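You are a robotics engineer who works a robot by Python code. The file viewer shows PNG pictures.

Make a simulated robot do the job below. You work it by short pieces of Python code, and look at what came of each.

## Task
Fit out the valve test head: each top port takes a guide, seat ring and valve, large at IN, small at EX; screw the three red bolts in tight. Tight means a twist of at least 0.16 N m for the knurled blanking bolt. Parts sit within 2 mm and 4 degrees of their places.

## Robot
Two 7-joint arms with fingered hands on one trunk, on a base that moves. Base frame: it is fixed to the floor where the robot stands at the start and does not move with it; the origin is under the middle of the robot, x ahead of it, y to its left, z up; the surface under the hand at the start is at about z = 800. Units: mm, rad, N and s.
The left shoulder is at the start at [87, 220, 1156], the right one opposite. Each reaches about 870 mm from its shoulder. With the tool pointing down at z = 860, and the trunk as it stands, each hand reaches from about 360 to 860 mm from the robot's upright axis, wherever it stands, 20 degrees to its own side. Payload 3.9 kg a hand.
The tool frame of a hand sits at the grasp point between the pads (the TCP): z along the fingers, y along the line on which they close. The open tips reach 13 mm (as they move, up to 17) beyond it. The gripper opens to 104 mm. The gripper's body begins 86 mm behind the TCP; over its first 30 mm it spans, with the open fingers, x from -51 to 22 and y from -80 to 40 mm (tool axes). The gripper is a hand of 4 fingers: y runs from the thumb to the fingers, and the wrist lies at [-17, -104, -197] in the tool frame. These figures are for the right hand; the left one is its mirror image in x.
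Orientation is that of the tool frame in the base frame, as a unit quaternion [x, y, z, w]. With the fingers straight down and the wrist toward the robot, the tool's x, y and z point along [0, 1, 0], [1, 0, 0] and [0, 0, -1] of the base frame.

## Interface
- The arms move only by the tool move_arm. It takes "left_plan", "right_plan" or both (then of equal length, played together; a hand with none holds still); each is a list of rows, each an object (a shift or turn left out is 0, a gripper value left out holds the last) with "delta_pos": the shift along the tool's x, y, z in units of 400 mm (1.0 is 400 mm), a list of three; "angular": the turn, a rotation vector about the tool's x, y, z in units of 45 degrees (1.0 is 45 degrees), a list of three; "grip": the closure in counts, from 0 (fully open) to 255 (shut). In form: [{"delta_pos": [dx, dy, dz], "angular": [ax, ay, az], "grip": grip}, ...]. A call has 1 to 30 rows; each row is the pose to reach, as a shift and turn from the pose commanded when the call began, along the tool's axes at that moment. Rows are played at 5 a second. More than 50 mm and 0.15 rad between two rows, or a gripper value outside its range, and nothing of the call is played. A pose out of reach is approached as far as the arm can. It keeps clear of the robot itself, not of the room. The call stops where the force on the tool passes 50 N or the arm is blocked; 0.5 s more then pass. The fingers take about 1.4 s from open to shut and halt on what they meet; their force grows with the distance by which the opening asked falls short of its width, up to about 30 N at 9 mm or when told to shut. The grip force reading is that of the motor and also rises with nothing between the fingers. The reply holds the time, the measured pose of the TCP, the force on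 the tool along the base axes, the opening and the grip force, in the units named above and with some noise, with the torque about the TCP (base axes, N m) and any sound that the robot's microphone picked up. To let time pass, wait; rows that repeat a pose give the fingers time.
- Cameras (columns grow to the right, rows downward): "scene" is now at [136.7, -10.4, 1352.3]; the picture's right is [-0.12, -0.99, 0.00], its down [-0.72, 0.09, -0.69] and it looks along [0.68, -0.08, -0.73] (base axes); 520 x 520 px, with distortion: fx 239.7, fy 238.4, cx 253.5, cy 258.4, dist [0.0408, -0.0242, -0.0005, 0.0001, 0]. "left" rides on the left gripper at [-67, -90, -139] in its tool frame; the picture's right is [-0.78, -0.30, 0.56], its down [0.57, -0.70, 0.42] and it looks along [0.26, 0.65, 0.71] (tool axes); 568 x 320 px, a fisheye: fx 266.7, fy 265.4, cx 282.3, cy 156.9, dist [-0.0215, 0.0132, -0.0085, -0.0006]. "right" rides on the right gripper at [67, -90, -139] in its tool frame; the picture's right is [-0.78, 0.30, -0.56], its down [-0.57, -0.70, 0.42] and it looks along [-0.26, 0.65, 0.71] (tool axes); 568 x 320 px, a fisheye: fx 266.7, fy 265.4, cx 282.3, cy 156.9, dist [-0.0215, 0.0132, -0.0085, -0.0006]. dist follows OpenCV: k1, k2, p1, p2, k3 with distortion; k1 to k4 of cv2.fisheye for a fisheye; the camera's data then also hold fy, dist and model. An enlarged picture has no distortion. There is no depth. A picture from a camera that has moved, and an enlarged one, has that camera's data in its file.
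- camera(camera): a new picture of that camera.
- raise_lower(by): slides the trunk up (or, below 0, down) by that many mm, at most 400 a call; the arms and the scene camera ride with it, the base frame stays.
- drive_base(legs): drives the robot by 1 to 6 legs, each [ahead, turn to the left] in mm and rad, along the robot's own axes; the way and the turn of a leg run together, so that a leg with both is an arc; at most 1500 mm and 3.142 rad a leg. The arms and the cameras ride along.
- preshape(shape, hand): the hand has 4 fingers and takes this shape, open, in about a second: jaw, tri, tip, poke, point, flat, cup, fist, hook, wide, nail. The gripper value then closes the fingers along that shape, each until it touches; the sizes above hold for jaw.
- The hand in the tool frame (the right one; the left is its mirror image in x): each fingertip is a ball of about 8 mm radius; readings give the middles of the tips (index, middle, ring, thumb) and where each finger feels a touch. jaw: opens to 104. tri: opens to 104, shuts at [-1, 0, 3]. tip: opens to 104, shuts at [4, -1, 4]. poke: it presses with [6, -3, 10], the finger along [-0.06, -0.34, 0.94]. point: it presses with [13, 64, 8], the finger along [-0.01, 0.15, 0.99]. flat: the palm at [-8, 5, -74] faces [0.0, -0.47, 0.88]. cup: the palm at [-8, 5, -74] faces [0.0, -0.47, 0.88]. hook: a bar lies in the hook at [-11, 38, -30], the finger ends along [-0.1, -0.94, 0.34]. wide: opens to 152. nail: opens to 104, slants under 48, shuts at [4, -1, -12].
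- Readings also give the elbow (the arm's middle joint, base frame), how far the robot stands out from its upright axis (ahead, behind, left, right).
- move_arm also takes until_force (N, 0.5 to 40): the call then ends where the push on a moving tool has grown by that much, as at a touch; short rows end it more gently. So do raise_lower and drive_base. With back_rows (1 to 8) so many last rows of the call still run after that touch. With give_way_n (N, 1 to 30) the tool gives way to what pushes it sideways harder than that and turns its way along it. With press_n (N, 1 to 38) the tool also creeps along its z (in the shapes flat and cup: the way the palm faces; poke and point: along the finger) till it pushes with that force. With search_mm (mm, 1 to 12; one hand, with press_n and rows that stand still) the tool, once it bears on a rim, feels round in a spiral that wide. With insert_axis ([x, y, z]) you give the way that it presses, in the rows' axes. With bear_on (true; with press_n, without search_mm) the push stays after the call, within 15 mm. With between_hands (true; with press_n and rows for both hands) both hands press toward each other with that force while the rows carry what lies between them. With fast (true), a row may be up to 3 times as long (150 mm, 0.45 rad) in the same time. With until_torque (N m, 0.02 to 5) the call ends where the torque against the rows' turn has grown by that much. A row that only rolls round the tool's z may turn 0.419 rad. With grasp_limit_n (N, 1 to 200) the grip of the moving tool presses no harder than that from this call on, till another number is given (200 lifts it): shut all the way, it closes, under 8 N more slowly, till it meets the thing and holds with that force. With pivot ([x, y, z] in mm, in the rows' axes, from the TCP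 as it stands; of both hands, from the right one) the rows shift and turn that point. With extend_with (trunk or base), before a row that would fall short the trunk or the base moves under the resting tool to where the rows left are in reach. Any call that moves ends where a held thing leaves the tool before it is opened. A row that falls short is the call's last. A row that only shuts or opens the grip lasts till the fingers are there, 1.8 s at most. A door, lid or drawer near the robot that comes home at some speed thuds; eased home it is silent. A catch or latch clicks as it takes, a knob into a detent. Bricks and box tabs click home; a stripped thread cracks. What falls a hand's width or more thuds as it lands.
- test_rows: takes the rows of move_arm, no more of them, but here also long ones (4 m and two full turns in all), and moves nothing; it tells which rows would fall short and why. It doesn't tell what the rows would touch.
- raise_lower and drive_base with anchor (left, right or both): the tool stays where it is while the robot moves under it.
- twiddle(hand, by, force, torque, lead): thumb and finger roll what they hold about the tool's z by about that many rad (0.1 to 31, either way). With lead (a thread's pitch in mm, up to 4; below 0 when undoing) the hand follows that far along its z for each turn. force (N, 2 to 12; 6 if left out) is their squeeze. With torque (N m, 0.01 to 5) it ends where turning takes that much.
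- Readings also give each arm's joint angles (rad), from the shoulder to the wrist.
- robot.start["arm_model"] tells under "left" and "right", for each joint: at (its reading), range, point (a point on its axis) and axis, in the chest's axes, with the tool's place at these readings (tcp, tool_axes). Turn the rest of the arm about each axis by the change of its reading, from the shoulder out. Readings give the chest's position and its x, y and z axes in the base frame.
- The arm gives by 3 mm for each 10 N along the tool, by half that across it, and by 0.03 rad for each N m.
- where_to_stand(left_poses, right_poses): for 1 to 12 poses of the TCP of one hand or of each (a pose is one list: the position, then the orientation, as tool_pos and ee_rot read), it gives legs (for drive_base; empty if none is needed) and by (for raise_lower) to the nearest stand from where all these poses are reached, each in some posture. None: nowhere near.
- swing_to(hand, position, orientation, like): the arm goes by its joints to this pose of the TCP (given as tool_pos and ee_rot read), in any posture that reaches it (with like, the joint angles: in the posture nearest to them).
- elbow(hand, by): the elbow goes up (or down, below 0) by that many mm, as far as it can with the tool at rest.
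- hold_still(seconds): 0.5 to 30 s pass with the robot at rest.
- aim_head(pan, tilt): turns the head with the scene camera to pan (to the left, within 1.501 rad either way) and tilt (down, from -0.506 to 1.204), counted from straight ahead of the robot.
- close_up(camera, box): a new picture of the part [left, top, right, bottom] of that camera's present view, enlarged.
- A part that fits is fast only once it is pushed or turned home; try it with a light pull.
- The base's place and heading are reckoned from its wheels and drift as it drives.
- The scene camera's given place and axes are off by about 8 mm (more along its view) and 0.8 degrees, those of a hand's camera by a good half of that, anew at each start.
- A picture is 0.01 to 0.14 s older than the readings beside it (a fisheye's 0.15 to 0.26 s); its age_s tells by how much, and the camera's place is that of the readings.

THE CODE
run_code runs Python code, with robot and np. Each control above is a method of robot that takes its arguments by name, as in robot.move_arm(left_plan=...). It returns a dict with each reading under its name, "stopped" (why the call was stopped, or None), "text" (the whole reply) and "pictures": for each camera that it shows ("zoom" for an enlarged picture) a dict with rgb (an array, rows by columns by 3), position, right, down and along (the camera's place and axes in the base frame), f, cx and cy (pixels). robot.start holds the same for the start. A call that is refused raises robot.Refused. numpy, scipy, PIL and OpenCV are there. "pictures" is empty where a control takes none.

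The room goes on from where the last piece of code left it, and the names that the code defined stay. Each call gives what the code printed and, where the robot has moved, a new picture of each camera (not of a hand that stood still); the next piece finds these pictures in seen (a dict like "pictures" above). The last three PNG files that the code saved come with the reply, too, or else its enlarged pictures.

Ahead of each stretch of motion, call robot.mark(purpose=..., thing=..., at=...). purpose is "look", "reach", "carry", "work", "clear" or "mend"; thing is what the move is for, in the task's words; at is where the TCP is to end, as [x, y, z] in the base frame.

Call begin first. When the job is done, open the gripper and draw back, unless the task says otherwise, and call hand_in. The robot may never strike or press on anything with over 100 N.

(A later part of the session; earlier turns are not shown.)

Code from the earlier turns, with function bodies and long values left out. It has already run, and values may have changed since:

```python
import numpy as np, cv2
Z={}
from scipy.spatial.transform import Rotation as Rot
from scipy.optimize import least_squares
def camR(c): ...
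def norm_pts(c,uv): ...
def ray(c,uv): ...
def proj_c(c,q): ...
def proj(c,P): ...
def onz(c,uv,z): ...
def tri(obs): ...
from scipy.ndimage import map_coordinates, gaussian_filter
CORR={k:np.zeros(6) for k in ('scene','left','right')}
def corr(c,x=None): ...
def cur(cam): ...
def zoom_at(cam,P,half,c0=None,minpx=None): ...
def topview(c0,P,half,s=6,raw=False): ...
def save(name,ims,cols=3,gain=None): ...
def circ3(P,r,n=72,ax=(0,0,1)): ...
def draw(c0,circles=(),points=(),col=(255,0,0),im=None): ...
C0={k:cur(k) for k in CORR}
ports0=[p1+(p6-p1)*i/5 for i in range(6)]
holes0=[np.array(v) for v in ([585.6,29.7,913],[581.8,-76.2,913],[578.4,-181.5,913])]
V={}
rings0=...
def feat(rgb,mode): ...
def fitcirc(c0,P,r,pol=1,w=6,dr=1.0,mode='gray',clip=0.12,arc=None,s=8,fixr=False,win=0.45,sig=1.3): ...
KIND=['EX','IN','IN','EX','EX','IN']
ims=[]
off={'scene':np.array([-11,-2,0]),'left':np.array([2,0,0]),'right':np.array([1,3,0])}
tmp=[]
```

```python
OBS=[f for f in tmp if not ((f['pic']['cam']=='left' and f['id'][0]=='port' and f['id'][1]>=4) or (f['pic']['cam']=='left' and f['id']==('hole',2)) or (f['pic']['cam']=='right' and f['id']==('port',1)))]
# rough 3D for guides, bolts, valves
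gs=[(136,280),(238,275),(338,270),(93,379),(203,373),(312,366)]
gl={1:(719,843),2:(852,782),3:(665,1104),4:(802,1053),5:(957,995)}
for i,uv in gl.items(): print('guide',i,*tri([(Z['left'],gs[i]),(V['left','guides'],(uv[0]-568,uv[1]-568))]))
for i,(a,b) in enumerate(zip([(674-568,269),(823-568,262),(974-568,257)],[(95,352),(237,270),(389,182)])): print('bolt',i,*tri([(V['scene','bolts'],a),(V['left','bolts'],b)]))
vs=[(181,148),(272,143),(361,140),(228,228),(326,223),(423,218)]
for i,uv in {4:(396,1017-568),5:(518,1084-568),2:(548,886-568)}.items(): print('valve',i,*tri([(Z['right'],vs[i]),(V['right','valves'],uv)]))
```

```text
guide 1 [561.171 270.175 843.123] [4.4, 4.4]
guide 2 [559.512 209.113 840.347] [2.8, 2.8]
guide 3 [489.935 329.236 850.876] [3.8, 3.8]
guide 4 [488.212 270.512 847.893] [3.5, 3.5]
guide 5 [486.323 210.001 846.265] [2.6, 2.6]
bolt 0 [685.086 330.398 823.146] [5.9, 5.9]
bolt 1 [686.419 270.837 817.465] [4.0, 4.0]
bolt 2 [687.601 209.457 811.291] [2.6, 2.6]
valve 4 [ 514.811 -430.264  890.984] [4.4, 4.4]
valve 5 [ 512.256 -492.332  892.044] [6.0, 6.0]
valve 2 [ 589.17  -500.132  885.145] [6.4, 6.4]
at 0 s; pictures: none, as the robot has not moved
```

```python
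tmp=[];ims=[]
def addfit(id,pic,P,r,**k):
    f=fitcirc(pic,P,r,**k); f['id']=id; tmp.append(f); v=f['vis'].copy()
    cv2.putText(v,f"{len(tmp)-1} {pic['cam'][0]} {id[0]}{id[1]}",(3,14),0,0.5,(255,255,0),1); ims.append(v)
    print(len(tmp)-1,pic['cam'],id,f['P'],round(f['r'],2),f['n']); return f
Z['left']['cam']='scene'; Z['right']['cam']='scene'; Z['head']['cam']='scene'
for i in range(6):
    P=onz(Z['left'],gs[i],846)[0]; pic=zoom_at('scene',P,40,C0['scene'])
    addfit(('guide',i),pic,P,9.3,pol=0,w=2,dr=0.8,mode='gray',clip=0.15)
for i,uv in gl.items():
    P=onz(V['left','guides'],(uv[0]-568,uv[1]-568),846)[0]; pic=zoom_at('left',P,25,C0['left'])
    addfit(('guide',i),pic,P,9.5,pol=0,w=2,dr=0.8,mode='gray',clip=0.15)
for i,(a,b) in enumerate(zip([(674-568,269),(823-568,262),(974-568,257)],[(95,352),(237,270),(389,182)])):
    P=onz(V['scene','bolts'],a,828)[0]; addfit(('bolt',i),zoom_at('scene',P,40,C0['scene']),P,13,pol=0,w=3,dr=1.5,clip=0.15)
    P=onz(V['left','bolts'],b,828)[0]; addfit(('bolt',i),zoom_at('left',P,30,C0['left']),P,13,pol=0,w=3,dr=1.5,clip=0.15)
for i in range(6):
    P=onz(Z['right'],vs[i],892)[0]; addfit(('valve',i),zoom_at('scene',P,40,C0['scene']),P,16.5,pol=0,w=3,dr=3,clip=0.15)
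for i,uv in {4:(396,1017-568),5:(518,1084-568)}.items():
    P=onz(V['right','valves'],uv,892)[0]; addfit(('valve',i),zoom_at('right',P,30,C0['right']),P,16,pol=0,w=3,dr=3,clip=0.15)
save('a.png',ims,6,gain=0.8)
```

```text
0 scene ('guide', 0) [560.954 325.212 846.   ] 9.19 66
1 scene ('guide', 1) [557.711 264.905 846.   ] 9.19 63
2 scene ('guide', 2) [554.94  204.943 846.   ] 9.45 51
3 scene ('guide', 3) [492.173 328.792 846.   ] 9.27 68
4 scene ('guide', 4) [488.903 268.343 846.   ] 9.32 64
5 scene ('guide', 5) [485.944 208.128 846.   ] 9.26 64
6 left ('guide', 1) [560.222 273.269 846.   ] 9.64 65
7 left ('guide', 2) [558.148 211.016 846.   ] 9.47 71
Traceback (most recent call last):
  File "code11", line 12, in <module>
    P=onz(V['left','guides'],(uv[0]-568,uv[1]-568),846)[0]; pic=zoom_at('left',P,25,C0['left'])
                                                                ~~~~~~~^^^^^^^^^^^^^^^^^^^^^^^^
  File "code6", line 21, in zoom_at
    z=dict(robot.close_up(camera=cam,box=[int(round(v)) for v in box])['pictures']['zoom']); z['cam']=cam
           ~~~~~~~~~~~~~~^^^^^^^^^^^^^^^^^^^^^^^^^^^^^^^^^^^^^^^^^^^^^
Refused: 322 is not a number from 0 to 320
at 0 s; pictures: 057_zoom.png, 058_zoom.png, 059_zoom.png
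```

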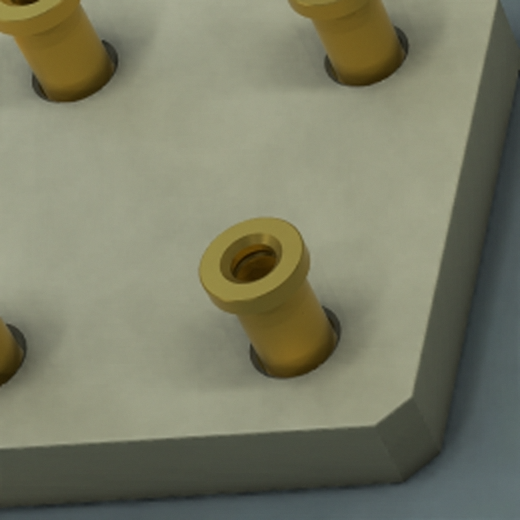

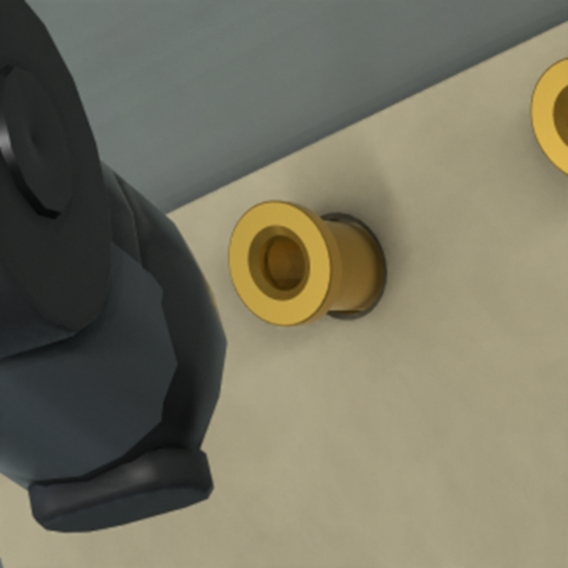

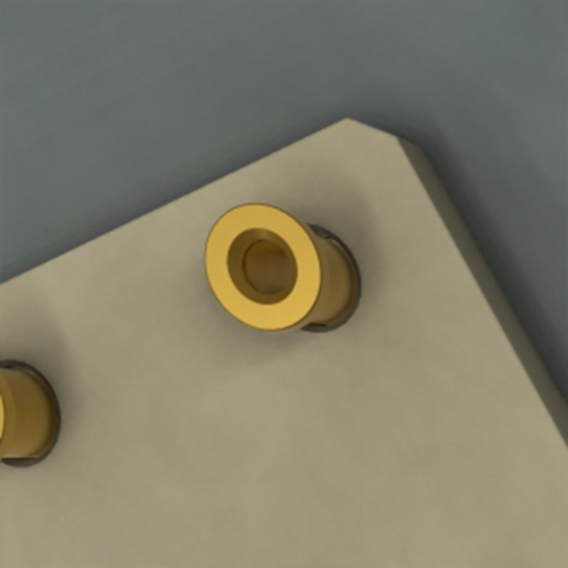

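```python
for i in (3,4,5):
    uv=gl[i]; P=onz(V['left','guides'],(uv[0]-568,uv[1]-568),846)[0]
    addfit(('guide',i),V['left','guides'],P,9.5,pol=0,w=2,dr=0.8,mode='gray',clip=0.15)
for i,(a,b) in enumerate(zip([(674-568,269),(823-568,262),(974-568,257)],[(95,352),(237,270),(389,182)])):
    P=onz(V['scene','bolts'],a,828)[0]; addfit(('bolt',i),zoom_at('scene',P,40,C0['scene']),P,13,pol=0,w=3,dr=1.5,clip=0.15)
    P=onz(V['left','bolts'],b,828)[0]; addfit(('bolt',i),zoom_at('left',P,30,C0['left']),P,13,pol=0,w=3,dr=1.5,clip=0.15)
for i in range(6):
    P=onz(Z['right'],vs[i],892)[0]; addfit(('valve',i),zoom_at('scene',P,40,C0['scene']),P,16.5,pol=0,w=3,dr=3,clip=0.15)
for i,uv in {4:(396,1017-568),5:(518,1084-568)}.items():
    P=onz(V['right','valves'],uv,892)[0]; addfit(('valve',i),V['right','valves'],P,16,pol=0,w=3,dr=3,clip=0.15)
save('a.png',ims,6,gain=0.8)
```

```text
8 left ('guide', 3) [489.564 337.513 846.   ] 9.69 54
9 left ('guide', 4) [487.65  275.097 846.   ] 9.53 72
10 left ('guide', 5) [485.925 212.988 846.   ] 9.57 72
11 scene ('bolt', 0) [678.246 322.761 828.   ] 13.12 50
12 left ('bolt', 0) [683.27  334.681 828.   ] 13.73 52
13 scene ('bolt', 1) [674.992 262.21  828.   ] 13.06 51
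14 left ('bolt', 1) [681.304 271.765 828.   ] 13.71 59
15 scene ('bolt', 2) [671.338 201.539 828.   ] 13.01 49
16 left ('bolt', 2) [679.404 208.882 828.   ] 13.69 59
17 scene ('valve', 0) [ 586.85  -365.069  892.   ] 15.2 61
18 scene ('valve', 1) [ 583.37  -425.636  892.   ] 18.07 53
19 scene ('valve', 2) [ 580.231 -486.015  892.   ] 18.08 59
20 scene ('valve', 3) [ 516.147 -363.131  892.   ] 18.25 57
21 scene ('valve', 4) [ 513.089 -423.771  892.   ] 15.06 53
22 scene ('valve', 5) [ 509.639 -484.45   892.   ] 15.18 50
23 right ('valve', 4) [ 513.664 -434.779  892.   ] 15.96 62
24 right ('valve', 5) [ 511.675 -500.769  892.   ] 16.07 56
at 0 s; pictures: a.png
```

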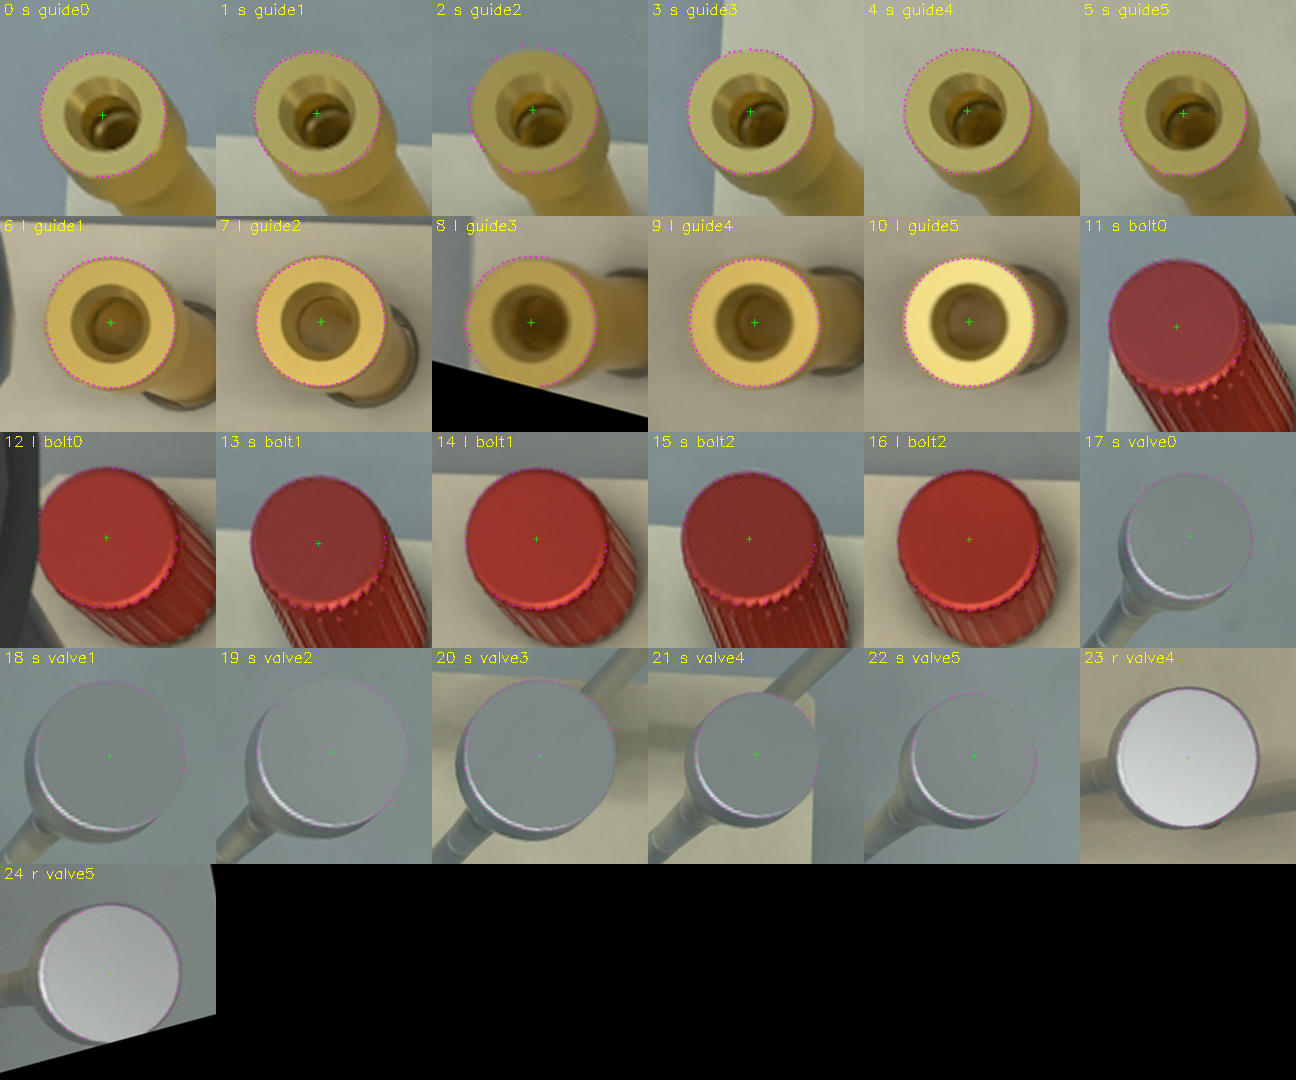

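```python
OBS+= [f for k,f in enumerate(tmp) if k not in (2,8)]
RK=['IN','EX','EX','IN','IN','EX']; VK=['EX','IN','IN','IN','EX','EX']
tmp=[];ims=[]
for key in [k for k in V if len(k)==3 and k[1]=='ring']:
    cam,_,j=key
    if (cam,j) in [('right',5),('scene',3),('scene',5),('left',5)]: continue
    w=14 if cam=='scene' else 9
    P=rings0[j]+([-20,0,0] if cam=='scene' and j>0 else 0)
    pic=V[key] if cam!='scene' else zoom_at('scene',P,55,C0['scene'])
    addfit(('ring',j),pic,P,(21 if RK[j]=='IN' else 18)*(0.97 if cam=='scene' else 1),pol=1,w=w,dr=0.8,clip=0.15)
save('a.png',ims,6,gain=0.6)
```

```text
0 left ('ring', 0) [472.038 -50.434 806.   ] 21.52 49
1 left ('ring', 1) [942.544 142.785 806.   ] 18.26 16
2 left ('ring', 2) [946.765 -39.227 806.   ] 18.09 34
3 left ('ring', 3) [ 789.381 -239.758  806.   ] 20.79 45
4 left ('ring', 4) [ 810.869 -328.948  806.   ] 20.96 47
5 right ('ring', 0) [473.558 -47.69  806.   ] 21.05 72
6 right ('ring', 1) [945.705 143.681 806.   ] 17.29 50
7 right ('ring', 2) [949.34  -39.242 806.   ] 18.58 39
8 right ('ring', 3) [ 792.801 -241.75   806.   ] 21.15 54
9 right ('ring', 4) [ 806.909 -328.876  806.   ] 20.24 37
10 scene ('ring', 0) [460.722 -46.47  806.   ] 20.93 40
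11 scene ('ring', 1) [920.289 133.799 806.   ] 17.76 37
12 scene ('ring', 2) [918.638 -42.968 806.   ] 17.73 31
13 scene ('ring', 4) [ 781.845 -321.386  806.   ] 20.34 56
at 0 s; pictures: a.png
```

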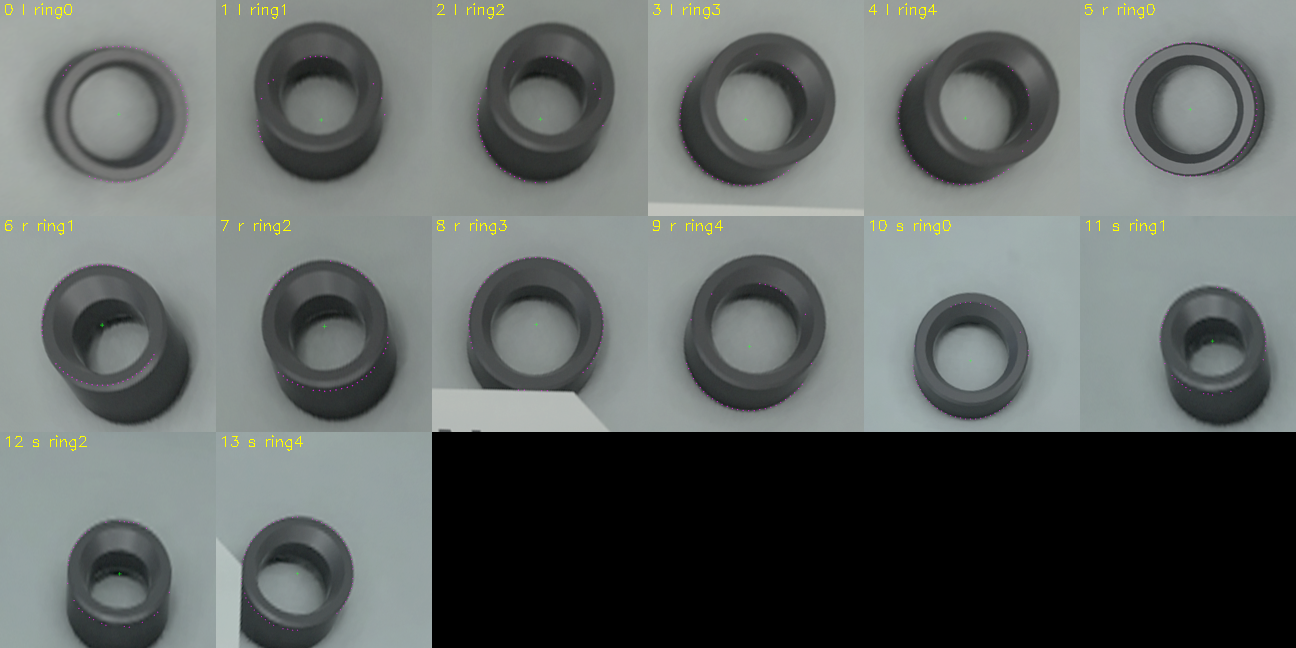

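```python
def fararc(pic,P,span=85,near=False):
    d=np.array(P)-corr(pic)['position']; a=np.degrees(np.arctan2(d[1],d[0]))+(180 if near else 0); return (a-span,a+span)
old=tmp; tmp=[];ims=[]
for f in old:
    j=f['id'][1]; P=f['P']; pic=f['pic']
    addfit(('ring',j),pic,P,(21 if RK[j]=='IN' else 18)*(0.97 if pic['cam']=='scene' else 1),pol=1,w=10,dr=0.8,clip=0.5,arc=fararc(pic,P))
for f in old:
    j=f['id'][1]; P=f['P']; pic=f['pic']
    if j in(0,1,2) or (j==4 and pic['cam']!='scene'): addfit(('ringb',j),pic,P,(20.5 if RK[j]=='IN' else 17.5)*(0.97 if pic['cam']=='scene' else 1),pol=1,w=12,dr=0.8,clip=0.5,arc=fararc(pic,P,near=True))
save('a.png',ims,6,gain=0.6)
```

```text
0 left ('ring', 0) [472.03  -50.597 806.   ] 21.42 71
1 left ('ring', 1) [952.141 143.646 806.   ] 18.28 72
2 left ('ring', 2) [956.091 -42.102 806.   ] 18.21 72
3 left ('ring', 3) [ 795.295 -246.682  806.   ] 21.31 72
4 left ('ring', 4) [ 816.904 -337.332  806.   ] 21.17 72
5 right ('ring', 0) [473.558 -47.688 806.   ] 21.04 72
6 right ('ring', 1) [945.203 143.326 806.   ] 17.8 71
7 right ('ring', 2) [950.272 -39.113 806.   ] 17.9 72
8 right ('ring', 3) [ 792.831 -241.786  806.   ] 21.13 72
9 right ('ring', 4) [ 814.56 -331.85  806.  ] 21.11 72
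10 scene ('ring', 0) [464.529 -46.669 806.   ] 20.71 72
11 scene ('ring', 1) [921.117 134.065 806.   ] 17.26 68
12 scene ('ring', 2) [919.296 -42.659 806.   ] 17.2 66
13 scene ('ring', 4) [ 782.148 -321.454  806.   ] 20.13 71
14 left ('ringb', 0) [472.32  -47.927 806.   ] 20.91 66
15 left ('ringb', 1) [943.059 143.023 806.   ] 17.96 68
16 left ('ringb', 2) [946.62  -39.005 806.   ] 17.82 69
17 left ('ringb', 4) [ 810.826 -328.855  806.   ] 20.93 71
18 right ('ringb', 0) [473.32  -50.471 806.   ] 20.72 67
19 right ('ringb', 1) [934.678 136.065 806.   ] 17.5 50
20 right ('ringb', 2) [939.89  -42.312 806.   ] 17.58 68
21 right ('ringb', 4) [ 807.505 -329.004  806.   ] 20.72 72
22 scene ('ringb', 0) [460.213 -46.284 806.   ] 20.5 70
23 scene ('ringb', 1) [909.435 131.555 806.   ] 17.12 67
24 scene ('ringb', 2) [907.967 -42.437 806.   ] 17.07 65
at 0 s; pictures: a.png
```

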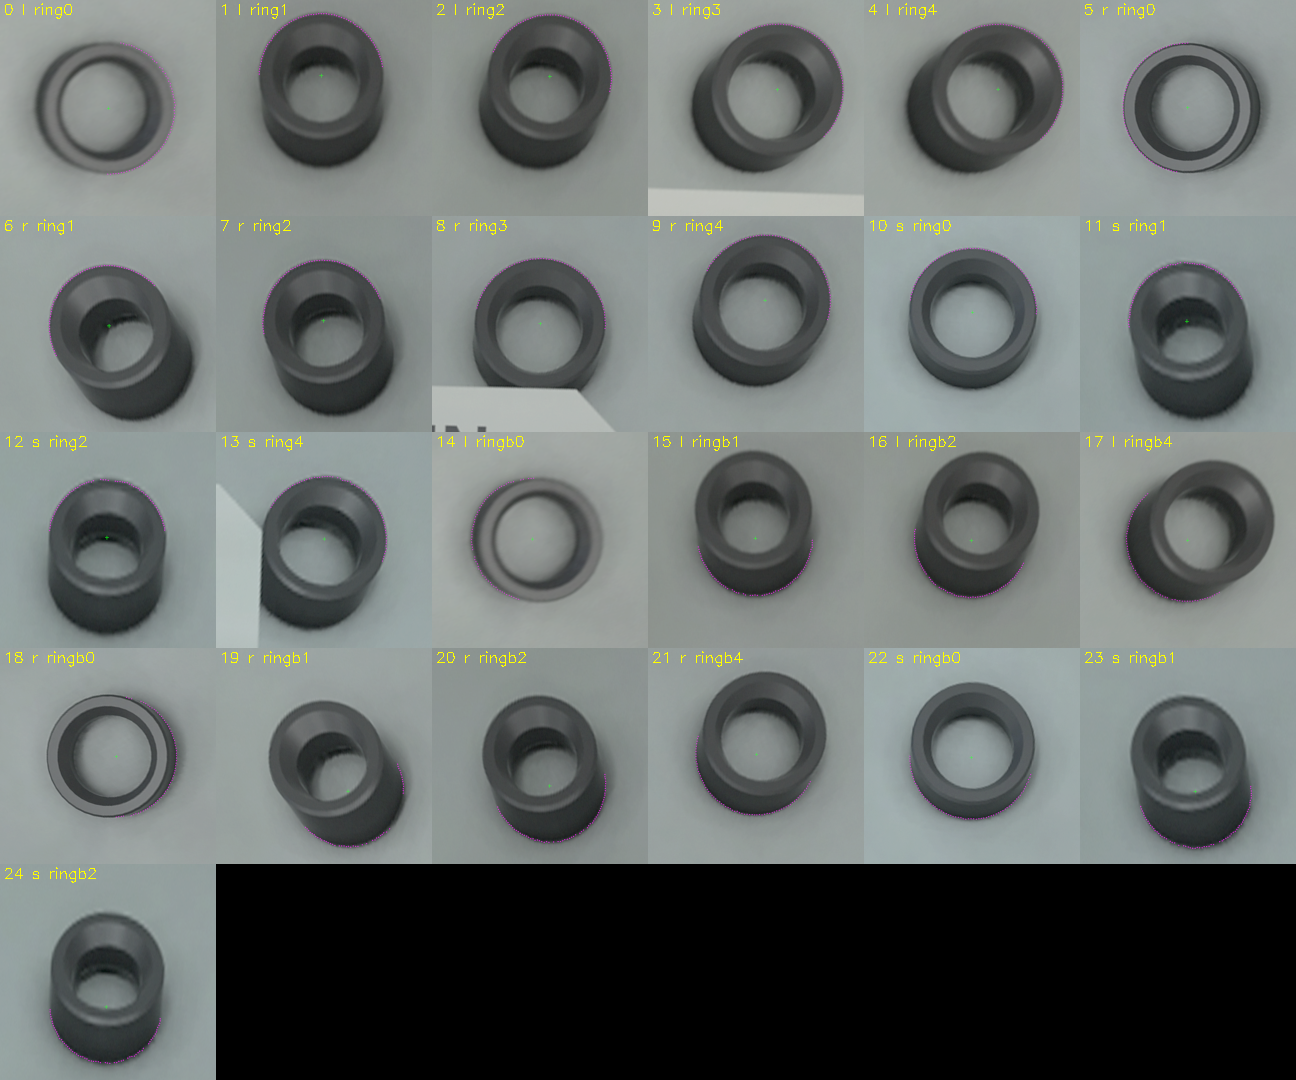

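```python
OBS+=tmp
def xykey(id): return ('ring',id[1]) if id[0]=='ringb' else id
def rkey(id):
    t,i=id
    if t=='port': return (t,KIND[i])
    if t in('ring','ringb'): return (t,RK[i])
    if t=='valve': return (t,VK[i])
    return (t,'')
def shotkey(p): return (p['cam'],)+tuple(np.round(p['position'],1))
XY={};ZZ={};RR={};SHOT={}
ZPRI={'ringb':(800.5,6)}
def BA(verbose=True,shot_t=0.5,shot_r=0.0015):
    global CORR,SHOT
    xk=sorted({xykey(o['id']) for o in OBS}); zk=sorted({o['id'][0] for o in OBS}); rk=sorted({rkey(o['id']) for o in OBS})
    sk=sorted({shotkey(o['pic']) for o in OBS if o['pic']['cam']!='scene'})
    for o in OBS:
        XY.setdefault(xykey(o['id']),o['P'][:2].copy()); ZZ.setdefault(o['id'][0],o['P'][2]); RR.setdefault(rkey(o['id']),o['r'])
        if 'd' not in o:
            o['d']=norm_pts(o['pic'],o['uv']); R=camR(o['pic']); U,_,Vt=np.linalg.svd(R); o['R']=U@Vt
    cams=list(CORR)
    x0=np.r_[np.concatenate([CORR[c] for c in cams]),np.concatenate([XY[k] for k in xk]),[ZZ[k] for k in zk],[RR[k] for k in rk],np.concatenate([SHOT.get(k,np.zeros(6)) for k in sk])]
    i1=18;i2=i1+2*len(xk);i3=i2+len(zk);i4=i3+len(rk)
    idx=[(cams.index(o['pic']['cam']),xk.index(xykey(o['id'])),zk.index(o['id'][0]),rk.index(rkey(o['id'])),sk.index(shotkey(o['pic'])) if o['pic']['cam']!='scene' else -1) for o in OBS]
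    def one(o,cx,c2,z,r):
        R2=o['R']@Rot.from_rotvec(cx[:3]).as_matrix(); p=o['pic']['position']+o['R']@cx[3:]
        d=o['d'][::3]@R2.T; W=p[:2]+d[:,:2]*((z-p[2])/d[:,2])[:,None]
        e=np.hypot(*(W-c2).T)-r
        return e
    def res(x):
        out=[]
        for o,(a,b,c,d,e) in zip(OBS,idx):
            cx=x[6*a:6*a+6]+(x[i4+6*e:i4+6*e+6] if e>=0 else 0)
            er=one(o,cx,x[i1+2*b:i1+2*b+2],x[i2+c],x[i3+d])
            dist=np.linalg.norm(o['P']-o['pic']['position'])
            sg=0.08+dist*0.00025
            m=er.mean()
            out.append((er-0.6*m)/sg*np.sqrt(2/len(er)))
        for a,c in enumerate(cams):
            st,sr=(np.array([5,5,9.]),0.009) if c=='scene' else (np.array([2.7,2.7,4.5]),0.005)
            out+= [x[6*a:6*a+3]/sr,x[6*a+3:6*a+6]/st]
        S=x[i4:].reshape(-1,6); out+=[S[:,:3].ravel()/shot_r,S[:,3:].ravel()/shot_t]
        for k,(m,s_) in ZPRI.items():
            if k in zk: out.append([(x[i2+zk.index(k)]-m)/s_])
        out.append([(x[i2+zk.index('port')]-x[i2+zk.index('hole')]-1.0)/0.3])
        return np.concatenate(out)
    sol=least_squares(res,x0,x_scale='jac',max_nfev=15); x=sol.x
    cov=np.linalg.pinv(sol.jac.T@sol.jac); sd=np.sqrt(np.diag(cov))
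    for a,c in enumerate(cams): CORR[c]=x[6*a:6*a+6]
    for b,k in enumerate(xk): XY[k]=x[i1+2*b:i1+2*b+2]
    for b,k in enumerate(zk): ZZ[k]=x[i2+b]
    for b,k in enumerate(rk): RR[k]=x[i3+b]
    SHOT={k:x[i4+6*e:i4+6*e+6] for e,k in enumerate(sk)}
    if verbose:
        print('cost',round(sol.cost,1),'nobs',len(OBS))
        for a,c in enumerate(cams): print(c,np.degrees(CORR[c][:3]),CORR[c][3:],'sd',np.degrees(sd[6*a:6*a+3]),sd[6*a+3:6*a+6])
        print({k:(round(ZZ[k],2),round(sd[i2+b],2)) for b,k in enumerate(zk)}); print({k:round(RR[k],2) for k in rk})
        if verbose>1:
            for b,k in enumerate(xk): print(k,XY[k],sd[i1+2*b:i1+2*b+2])
            for k in sk: print(k,np.degrees(SHOT[k][:3]),SHOT[k][3:])
        for o,(a,b,c,d,e) in zip(OBS,idx):
            er=one(o,x[6*a:6*a+6]+(x[i4+6*e:i4+6*e+6] if e>=0 else 0),x[i1+2*b:i1+2*b+2],x[i2+c],x[i3+d])
            if er.std()>0.25: print('  bad',o['pic']['cam'],o['id'],round(er.mean(),2),round(er.std(),2))
import time; t=time.time(); BA(2); print(time.time()-t)
```

```text
cost 2910.9 nobs 71
scene [-0.473  0.733 -1.381] [ -7.638 -54.746 124.676] sd [0.119 0.175 0.158] [2.018 1.987 3.417]
left [-1.418  2.987  0.157] [ 64.067 -10.516 -16.149] sd [0.159 0.186 0.173] [2.115 1.902 2.723]
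right [-1.459 -2.026 -0.634] [-53.222 -24.224 -22.628] sd [0.162 0.168 0.172] [2.072 1.923 2.718]
{'bolt': (np.float64(1001.8), np.float64(3.47)), 'guide': (np.float64(1009.78), np.float64(3.37)), 'hole': (np.float64(1048.06), np.float64(3.03)), 'port': (np.float64(1048.12), np.float64(3.04)), 'ring': (np.float64(991.12), np.float64(3.52)), 'ringb': (np.float64(987.12), np.float64(3.55)), 'valve': (np.float64(1049.92), np.float64(3.06))}
{('bolt', ''): np.float64(7.08), ('guide', ''): np.float64(5.12), ('hole', ''): np.float64(3.3), ('port', 'EX'): np.float64(10.48), ('port', 'IN'): np.float64(12.09), ('ring', 'EX'): np.float64(2936.01), ('ring', 'IN'): np.float64(11.35), ('ringb', 'EX'): np.float64(2923.62), ('ringb', 'IN'): np.float64(11.71), ('valve', 'EX'): np.float64(8.21), ('valve', 'IN'): np.float64(10.01)}
('bolt', 0) [556.466 160.698] [2.886 3.029]
('bolt', 1) [555.628 127.978] [2.857 2.733]
('bolt', 2) [554.709  95.021] [2.831 2.468]
('guide', 0) [493.643 164.247] [2.594 3.036]
('guide', 1) [493.228 131.123] [2.546 2.728]
('guide', 2) [492.08   98.046] [2.52  2.461]
('guide', 3) [455.549 166.144] [2.497 3.047]
('guide', 4) [454.505 133.193] [2.455 2.742]
('guide', 5) [453.369  99.844] [2.432 2.467]
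('hole', 0) [508.555   0.503] [2.529 1.936]
('hole', 1) [507.052 -58.913] [2.522 1.915]
('hole', 2) [ 505.753 -117.754] [2.531 2.135]
('port', 0) [539.728  13.488] [2.684 1.991]
('port', 1) [538.948 -14.483] [2.677 1.922]
('port', 2) [538.322 -45.458] [2.672 1.912]
('port', 3) [537.645 -73.679] [2.672 1.965]
('port', 4) [ 537.074 -104.476] [2.677 2.081]
('port', 5) [ 536.431 -132.464] [2.684 2.236]
('ring', 0) [442.743 -44.482] [2.406 1.901]
('ring', 1) [-2123.164  -760.523] [10.303 34.894]
('ring', 2) [-2235.402    42.916] [ 2.227 36.192]
('ring', 3) [ 613.944 -149.308] [3.277 2.418]
('ring', 4) [ 625.19  -197.427] [3.39  2.794]
('valve', 0) [ 506.658 -215.366] [2.63  2.884]
('valve', 1) [ 505.828 -249.228] [2.654 3.207]
('valve', 2) [ 505.327 -283.161] [2.688 3.549]
('valve', 3) [ 468.403 -214.985] [2.499 2.873]
('valve', 4) [ 467.635 -249.046] [2.506 3.192]
('valve', 5) [ 466.844 -282.689] [2.541 3.538]
('left', np.float64(488.9), np.float64(115.5), np.float64(1252.5)) [-0.128  0.269  0.014] [ 2.197 -0.36  -0.199]
('right', np.float64(461.3), np.float64(-188.7), np.float64(1227.3)) [-0.131 -0.182 -0.057] [-1.825 -0.831 -0.279]
  bad scene ('port', 0) -0.0 0.46
  bad scene ('port', 1) 0.11 0.34
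  bad left ('port', 2) -0.27 0.26
  bad scene ('hole', 0) -0.07 0.36
  bad left ('hole', 1) -0.01 0.29
  bad scene ('guide', 1) -0.04 0.3
  bad scene ('guide', 5) 0.04 0.38
  bad scene ('bolt', 0) 0.11 0.59
  bad left ('bolt', 0) -0.07 0.38
  bad scene ('bolt', 1) 0.09 0.38
  bad scene ('valve', 5) 0.1 0.27
  bad left ('ring', 1) -0.33 2.9
  bad left ('ring', 2) -0.12 3.09
  bad left ('ring', 3) -0.18 0.4
  bad left ('ring', 4) 0.57 0.25
  bad right ('ring', 1) -0.06 3.03
  bad right ('ring', 2) -0.02 3.0
  bad right ('ring', 3) -0.37 0.31
  bad right ('ring', 4) -0.6 0.26
  bad scene ('ring', 1) 0.55 2.53
  bad scene ('ring', 2) 0.48 2.54
  bad scene ('ring', 4) -0.36 0.6
  bad left ('ringb', 1) 0.15 2.94
  bad left ('ringb', 2) -0.02 3.03
  bad left ('ringb', 4) -0.47 0.41
  bad right ('ringb', 1) 0.02 3.36
  bad right ('ringb', 2) 0.16 3.14
  bad scene ('ringb', 1) -0.1 2.85
  bad scene ('ringb', 2) -0.32 2.68
7.795661211013794
at 0 s; pictures: none, as the robot has not moved
```

```python
CORR={k:np.zeros(6) for k in ('scene','left','right')}
XY={};ZZ={};RR={};SHOT={}
def prep(o):
    if 'dc' in o: return
    o['dc']=norm_pts(o['pic'],o['cuv'])[0]; R=camR(o['pic']); U,_,Vt=np.linalg.svd(R); o['R']=U@Vt
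    o['dist']=np.linalg.norm(o['P']-o.get('cpos',o['pic']['position'])); o['rho']=o['r']/o['dist']
for o in OBS: prep(o)
def BA(verbose=1,shot_t=0.5,shot_r=0.0015):
    global CORR,SHOT
    xk=sorted({xykey(o['id']) for o in OBS}); zk=sorted({o['id'][0] for o in OBS}); rk=sorted({rkey(o['id']) for o in OBS})
    sk=sorted({shotkey(o['pic']) for o in OBS})
    for o in OBS:
        prep(o); XY.setdefault(xykey(o['id']),o['P'][:2].copy()); ZZ.setdefault(o['id'][0],o['P'][2]); RR.setdefault(rkey(o['id']),o['r'])
    cams=list(CORR)
    x0=np.r_[np.concatenate([CORR[c] for c in cams]),np.concatenate([XY[k] for k in xk]),[ZZ[k] for k in zk],[RR[k] for k in rk],np.concatenate([SHOT.get(k,np.zeros(6)) for k in sk])]
    i1=18;i2=i1+2*len(xk);i3=i2+len(zk);i4=i3+len(rk)
    A,B,Cc,D,E=np.array([(cams.index(o['pic']['cam']),xk.index(xykey(o['id'])),zk.index(o['id'][0]),rk.index(rkey(o['id'])),sk.index(shotkey(o['pic']))) for o in OBS]).T
    Rs=np.array([o['R'] for o in OBS]); ps=np.array([o['pic']['position'] for o in OBS]); dc=np.array([o['dc'] for o in OBS]); rho=np.array([o['rho'] for o in OBS]); dist=np.array([o['dist'] for o in OBS])
    sg=(0.06+dist*0.0002)*np.array([o.get('w',1.0) for o in OBS])
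    def raw(x):
        cx=x[:18].reshape(3,6)[A]+x[i4:].reshape(-1,6)[E]
        R2=Rs@Rot.from_rotvec(cx[:,:3]).as_matrix(); p=ps+np.einsum('nij,nj->ni',Rs,cx[:,3:])
        P=np.c_[x[i1:i2].reshape(-1,2)[B],x[i2:i3][Cc]]
        v=P-p; L=np.linalg.norm(v,axis=1); e=(v/L[:,None]-np.einsum('nij,nj->ni',R2,dc))*dist[:,None]
        return e,(x[i3:i4][D]/L-rho)*dist
    def res(x):
        e,er=raw(x); out=[(e/sg[:,None]).ravel(),er/sg/1.0]
        for a,c in enumerate(cams):
            st,sr=(np.array([5,5,9.]),0.009) if c=='scene' else (np.array([2.7,2.7,4.5]),0.005)
            out+= [x[6*a:6*a+3]/sr,x[6*a+3:6*a+6]/st]
        S=x[i4:].reshape(-1,6); out+=[S[:,:3].ravel()/shot_r,S[:,3:].ravel()/shot_t]
        for k,(m,s_) in ZPRI.items():
            if k in zk: out.append([(x[i2+zk.index(k)]-m)/s_])
        out.append([(x[i2+zk.index('port')]-x[i2+zk.index('hole')]-1.0)/0.3])
        return np.concatenate(out)
    sol=least_squares(res,x0,x_scale='jac',max_nfev=30,loss='soft_l1',f_scale=2.5); x=sol.x
    cov=np.linalg.pinv(sol.jac.T@sol.jac); sd=np.sqrt(np.diag(cov))
    for a,c in enumerate(cams): CORR[c]=x[6*a:6*a+6]
    for b,k in enumerate(xk): XY[k]=x[i1+2*b:i1+2*b+2]
    for b,k in enumerate(zk): ZZ[k]=float(x[i2+b])
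    for b,k in enumerate(rk): RR[k]=float(x[i3+b])
    SHOT={k:x[i4+6*e:i4+6*e+6] for e,k in enumerate(sk)}
    if verbose:
        print('cost',round(sol.cost,1),'nobs',len(OBS))
        for a,c in enumerate(cams): print(c,np.degrees(CORR[c][:3]),CORR[c][3:],'sd',np.degrees(sd[6*a:6*a+3]),sd[6*a+3:6*a+6])
        print({k:(round(ZZ[k],2),round(float(sd[i2+b]),2)) for b,k in enumerate(zk)}); print({k:round(RR[k],2) for k in rk})
        if verbose>1:
            for b,k in enumerate(xk): print(k,XY[k],sd[i1+2*b:i1+2*b+2])
            for k in sk: print(k[0],np.array(k[1:]),np.degrees(SHOT[k][:3]),SHOT[k][3:])
        e,er=raw(x)
        for o,a,b in zip(OBS,e,er):
            if np.linalg.norm(a)>0.45 or abs(b)>0.4: print('  bad',o['pic']['cam'],o['id'],a,round(b,2))
BA(2)
```

```text
cost 82.5 nobs 71
scene [ 1.029  0.192 -0.978] [-3.777  0.461 -9.451] sd [0.103 0.161 0.166] [2.254 2.17  4.047]
left [-0.086  0.366 -0.012] [1.374 0.361 4.897] sd [0.136 0.133 0.156] [2.344 1.952 2.903]
right [-0.002 -0.172  0.059] [ 1.123 -0.069 -1.132] sd [0.135 0.132 0.155] [2.243 2.    2.887]
{'bolt': (839.17, 4.22), 'guide': (853.18, 4.1), 'hole': (921.77, 3.59), 'port': (922.64, 3.59), 'ring': (812.25, 4.4), 'ringb': (803.75, 4.46), 'valve': (923.61, 3.61)}
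{('bolt', ''): 13.12, ('guide', ''): 9.26, ('hole', ''): 5.88, ('port', 'EX'): 18.95, ('port', 'IN'): 21.87, ('ring', 'EX'): 17.67, ('ring', 'IN'): 20.84, ('ringb', 'EX'): 17.72, ('ringb', 'IN'): 20.9, ('valve', 'EX'): 14.62, ('valve', 'IN'): 17.69}
('bolt', 0) [676.024 323.795] [3.569 3.907]
('bolt', 1) [674.199 263.659] [3.496 3.444]
('bolt', 2) [672.34  203.397] [3.434 3.015]
('guide', 0) [560.285 326.459] [3.01  3.866]
('guide', 1) [558.705 266.772] [2.909 3.396]
('guide', 2) [556.69  206.621] [2.839 2.961]
('guide', 3) [490.507 328.534] [2.803 3.865]
('guide', 4) [488.494 268.798] [2.705 3.393]
('guide', 5) [486.725 208.722] [2.635 2.954]
('hole', 0) [584.179  30.53 ] [2.843 2.054]
('hole', 1) [581.151 -74.439] [2.825 1.987]
('hole', 2) [ 577.945 -179.137] [2.849 2.347]
('port', 0) [640.757  53.972] [3.146 2.177]
('port', 1) [639.229   4.088] [3.126 2.046]
('port', 2) [637.718 -50.858] [3.115 2.013]
('port', 3) [ 636.258 -100.794] [3.115 2.09 ]
('port', 4) [ 634.707 -155.809] [3.126 2.281]
('port', 5) [ 633.234 -205.748] [3.145 2.53 ]
('ring', 0) [472.293 -48.454] [2.51  1.923]
('ring', 1) [938.552 140.459] [5.444 3.017]
('ring', 2) [942.932 -40.038] [5.449 2.538]
('ring', 3) [ 787.589 -240.182] [4.243 2.919]
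('ring', 4) [ 808.762 -328.981] [4.467 3.532]
('valve', 0) [ 579.681 -353.961] [3.036 3.51 ]
('valve', 1) [ 577.855 -413.852] [3.106 3.979]
('valve', 2) [ 576.344 -473.806] [3.19  4.468]
('valve', 3) [ 509.802 -351.875] [2.785 3.469]
('valve', 4) [ 508.163 -411.712] [2.846 3.93 ]
('valve', 5) [ 506.31 -471.58] [2.938 4.422]
left [ 488.9  115.5 1252.5] [-0.008  0.03  -0.001] [0.046 0.012 0.055]
right [ 461.3 -188.7 1227.3] [-0.    -0.015  0.005] [ 0.038 -0.002 -0.014]
scene [ 136.7  -10.4 1352.3] [ 0.022  0.005 -0.022] [-0.036  0.005 -0.027]
  bad left ('port', 0) [ 0.162 -0.05   0.084] 0.6
  bad left ('port', 1) [ 0.063 -0.059  0.049] 0.57
  bad left ('port', 2) [ 0.092 -0.145  0.116] 0.7
  bad left ('port', 3) [ 0.104 -0.156  0.15 ] 0.78
  bad scene ('ring', 0) [ 0.486 -0.303  0.327] -0.13
  bad scene ('ring', 4) [ 0.227 -0.139  0.363] 0.08
  bad left ('ringb', 0) [-0.014  0.446 -0.164] 0.06
at 0 s; pictures: none, as the robot has not moved
```

```python
def P3(k,z=None): return np.r_[XY[k],ZZ[k[0]] if z is None else z]
def sideview(c0,P,hw,z0,z1,s=6,ang=None):
    """vertical plane through P facing the camera; rows from z1 down to z0"""
    c=corr(c0); d=np.array(P[:2])-c['position'][:2]; d/=np.linalg.norm(d); e=np.array([d[1],-d[0]])
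    us=-hw+(np.arange(int(2*hw*s))+.5)/s; zs=z1-(np.arange(int((z1-z0)*s))+.5)/s
    Zg,U=np.meshgrid(zs,us,indexing='ij')
    uv=proj(c,np.c_[P[0]+U.ravel()*e[0],P[1]+U.ravel()*e[1],Zg.ravel()])
    im=cv2.remap(np.ascontiguousarray(c0['rgb']),uv[:,0].reshape(U.shape).astype('f4'),uv[:,1].reshape(U.shape).astype('f4'),cv2.INTER_CUBIC)
    for z in range(int(np.ceil(z0/10))*10,int(z1)+1,10):
        y=int((z1-z)*s); cv2.line(im,(0,y),(12,y),(255,255,0),1); cv2.putText(im,str(z),(14,y+4),0,0.4,(255,255,0),1)
    return im
def depthfit(pic,P,r,zr,pol,arc,dr=1.5,clip=0.5):
    c=corr(pic); g=gaussian_filter(feat(pic['rgb'],'gray'),1.0); best=[]
    a=np.radians(np.linspace(*arc,40)); u=np.c_[np.cos(a),np.sin(a),0*a]
    for z in np.arange(zr[0],zr[1],0.1):
        for rr in np.arange(r-dr,r+dr,0.1):
            C=np.r_[P[:2],z]; o=proj(c,C+u*(rr+.15)); i=proj(c,C+u*(rr-.15))
            v=(map_coordinates(g,o[:,::-1].T,order=1)-map_coordinates(g,i[:,::-1].T,order=1))/0.3
            best.append((np.clip(np.abs(v) if pol==0 else pol*v,-clip,clip).mean(),z,rr))
    return np.array(max(best))
pr=zoom_at('right',P3(('port',5))-[0,0,5],25,C0['right']); P=P3(('port',5)); zt=ZZ['port']
print('top',zt)
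for nm,r,zr,pol,arc in [('chamfer in',21,(zt-3,zt),1,fararc(pr,P)),('pocket floor',21,(zt-12,zt-4),-1,fararc(pr,P)),('cb outer',11.5,(zt-12,zt-4),1,(0,360)),('cb in',10.3,(zt-13,zt-4),1,fararc(pr,P)),('cb floor',10.3,(zt-35,zt-15),-1,fararc(pr,P,70)),('bore',7.3,(zt-35,zt-15),1,fararc(pr,P))]:
    b=depthfit(pr,P,r,zr,pol,arc,dr=0.7 if nm[:2]=='cb' else 1.2); print(nm,b,'depth',round(zt-b[1],1))
ph=zoom_at('right',P3(('hole',2)),12,C0['right']); P=P3(('hole',2))
b=depthfit(ph,P,5.9,(zt-30,zt-8),-1,fararc(ph,P,50),dr=0.2); print('hole floor',b,zt-b[1])
sg=zoom_at('scene',P3(('guide',5))-[0,0,20],45,C0['scene']); sv=zoom_at('scene',P3(('valve',3))-[0,0,55],75,C0['scene']); sb=zoom_at('scene',P3(('bolt',2))-[0,0,15],45,C0['scene'])
save('a.png',[pr['rgb'],sideview(sg,P3(('guide',5)),30,780,870),sideview(sv,P3(('valve',3)),40,790,950,3.5),sideview(sb,P3(('bolt',2)),30,775,865)],2,gain=0.8)
```

```text
top 922.6388534561556
chamfer in [  0.499 921.939  21.1  ] depth 0.7
pocket floor [  0.433 917.039  20.6  ] depth 5.6
cb outer [  0.473 914.539  10.9  ] depth 8.1
cb in [  0.494 914.939  10.9  ] depth 7.7
cb floor [  0.452 900.839  10.5  ] depth 21.8
bore [  0.411 899.439   6.9  ] depth 23.2
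hole floor [  0.436 903.439   5.7  ] 19.199999999997544
at 0 s; pictures: a.png
```

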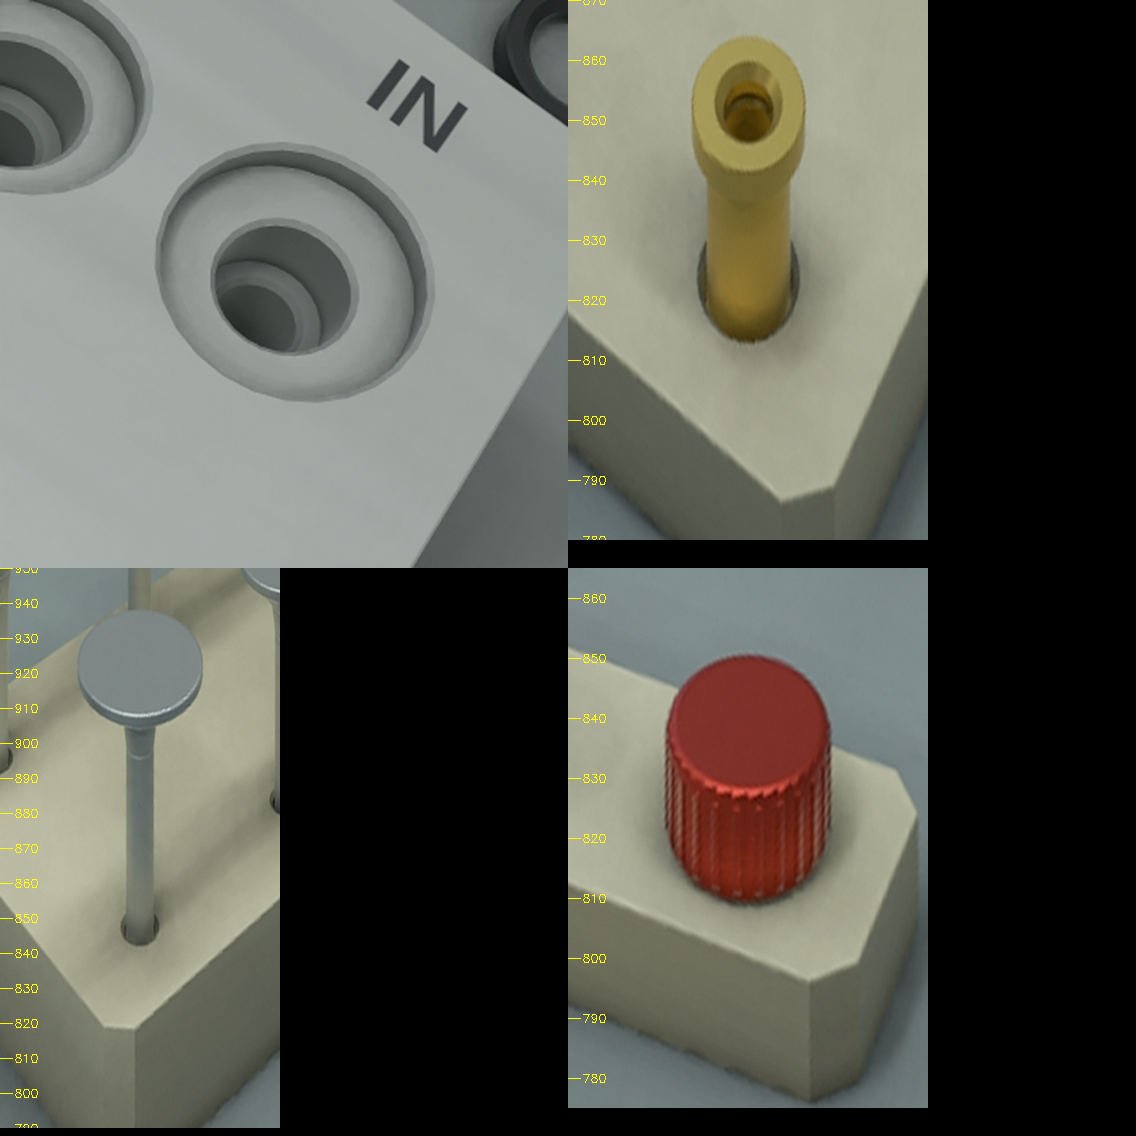

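```python
cs=corr(C0['scene'])
print('table edge',onz(cs,[(5,375),(250,359),(495,339),(110,203),(380,195)],803))
print('ring5',onz(corr(V['left','ring',5]),proj(V['left','ring',5],rings0[5]+[6,-7,0]),812))
R0=np.array([[0,1,0],[1,0,0],[0,0,-1.]]).T
def Ryaw(deg): return Rot.from_euler('z',deg,degrees=True).as_matrix()@R0
def pose(P,R): return [float(v) for v in np.r_[P,Rot.from_matrix(R).as_quat()]]
def wts(L=None,R=None):
    kw={}
    if L: kw['left_poses']=L
    if R: kw['right_poses']=R
    r=robot.where_to_stand(**kw); return r['text']
L=[pose(P3(('guide',i)),R0) for i in (0,2,3,5)]+[pose(P3(('port',i),z),R0) for i in (0,5) for z in (930,990)]
print('guides',wts(L))
L2=[pose(P3(('bolt',i)),R0) for i in (0,2)]+[pose(P3(('hole',i),z),R0) for i in (0,2) for z in (930,980)]
print('bolts',wts(L2))
Rv=[pose(P3(('valve',i),z),R0) for i in (0,2,3,5) for z in (920,1060)]+[pose(P3(('port',i),z),R0) for i in (0,5) for z in (930,1060)]
print('valves',wts(None,Rv))
for j in range(5): print('ring',j,wts([pose(P3(('ring',j),815),R0)]),'|',wts(None,[pose(P3(('ring',j),815),R0)]))
print('ring5',wts(None,[pose([822,-495,815],Ryaw(-20))]))
print(wts([pose(P3(('ring',1),815),R0),pose(P3(('ring',2),815),Ryaw(-20))]+L,[pose([822,-495,815],Ryaw(-20)),pose(P3(('ring',0),815),Ryaw(40)),pose(P3(('ring',3),815),R0)]+Rv[:9]))
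```

```text
table edge [[ 370.152  496.414  803.   ]
 [ 348.722  -29.758  803.   ]
 [ 337.128 -630.429  803.   ]
 [1039.148  472.991  803.   ]
 [1003.392 -666.314  803.   ]]
ring5 [[ 826.052 -495.743  812.   ]]
guides legs: [[0.0, -0.785], [106.1, 0.0], [0.0, 0.785]]
by: 0.0
bolts legs: [[75.0, 0.0]]
by: 0.0
valves legs: []
by: 0.0
ring 0 legs: []
by: 0.0 | legs: []
by: 0.0
ring 1 legs: [[300.0, 0.0]]
by: 0.0 | legs: [[0.0, 0.464], [335.4, 0.0], [0.0, -0.464]]
by: 0.0
ring 2 legs: [[0.0, -0.244], [309.2, 0.0], [0.0, 0.244]]
by: 0.0 | legs: [[300.0, 0.0]]
by: 0.0
ring 3 legs: [[0.0, -0.588], [270.4, 0.0], [0.0, 0.588]]
by: 0.0 | legs: [[150.0, 0.0]]
by: 0.0
ring 4 legs: [[0.0, -0.785], [318.2, 0.0], [0.0, 0.785]]
by: 0.0 | legs: [[150.0, 0.0]]
by: 0.0
ring5 legs: [[0.0, -0.785], [212.1, 0.0], [0.0, 0.785]]
by: 0.0
legs: [[0.0, 0.244], [309.2, 0.0], [0.0, -0.506]]
by: 200.0
at 0 s; pictures: scene
```

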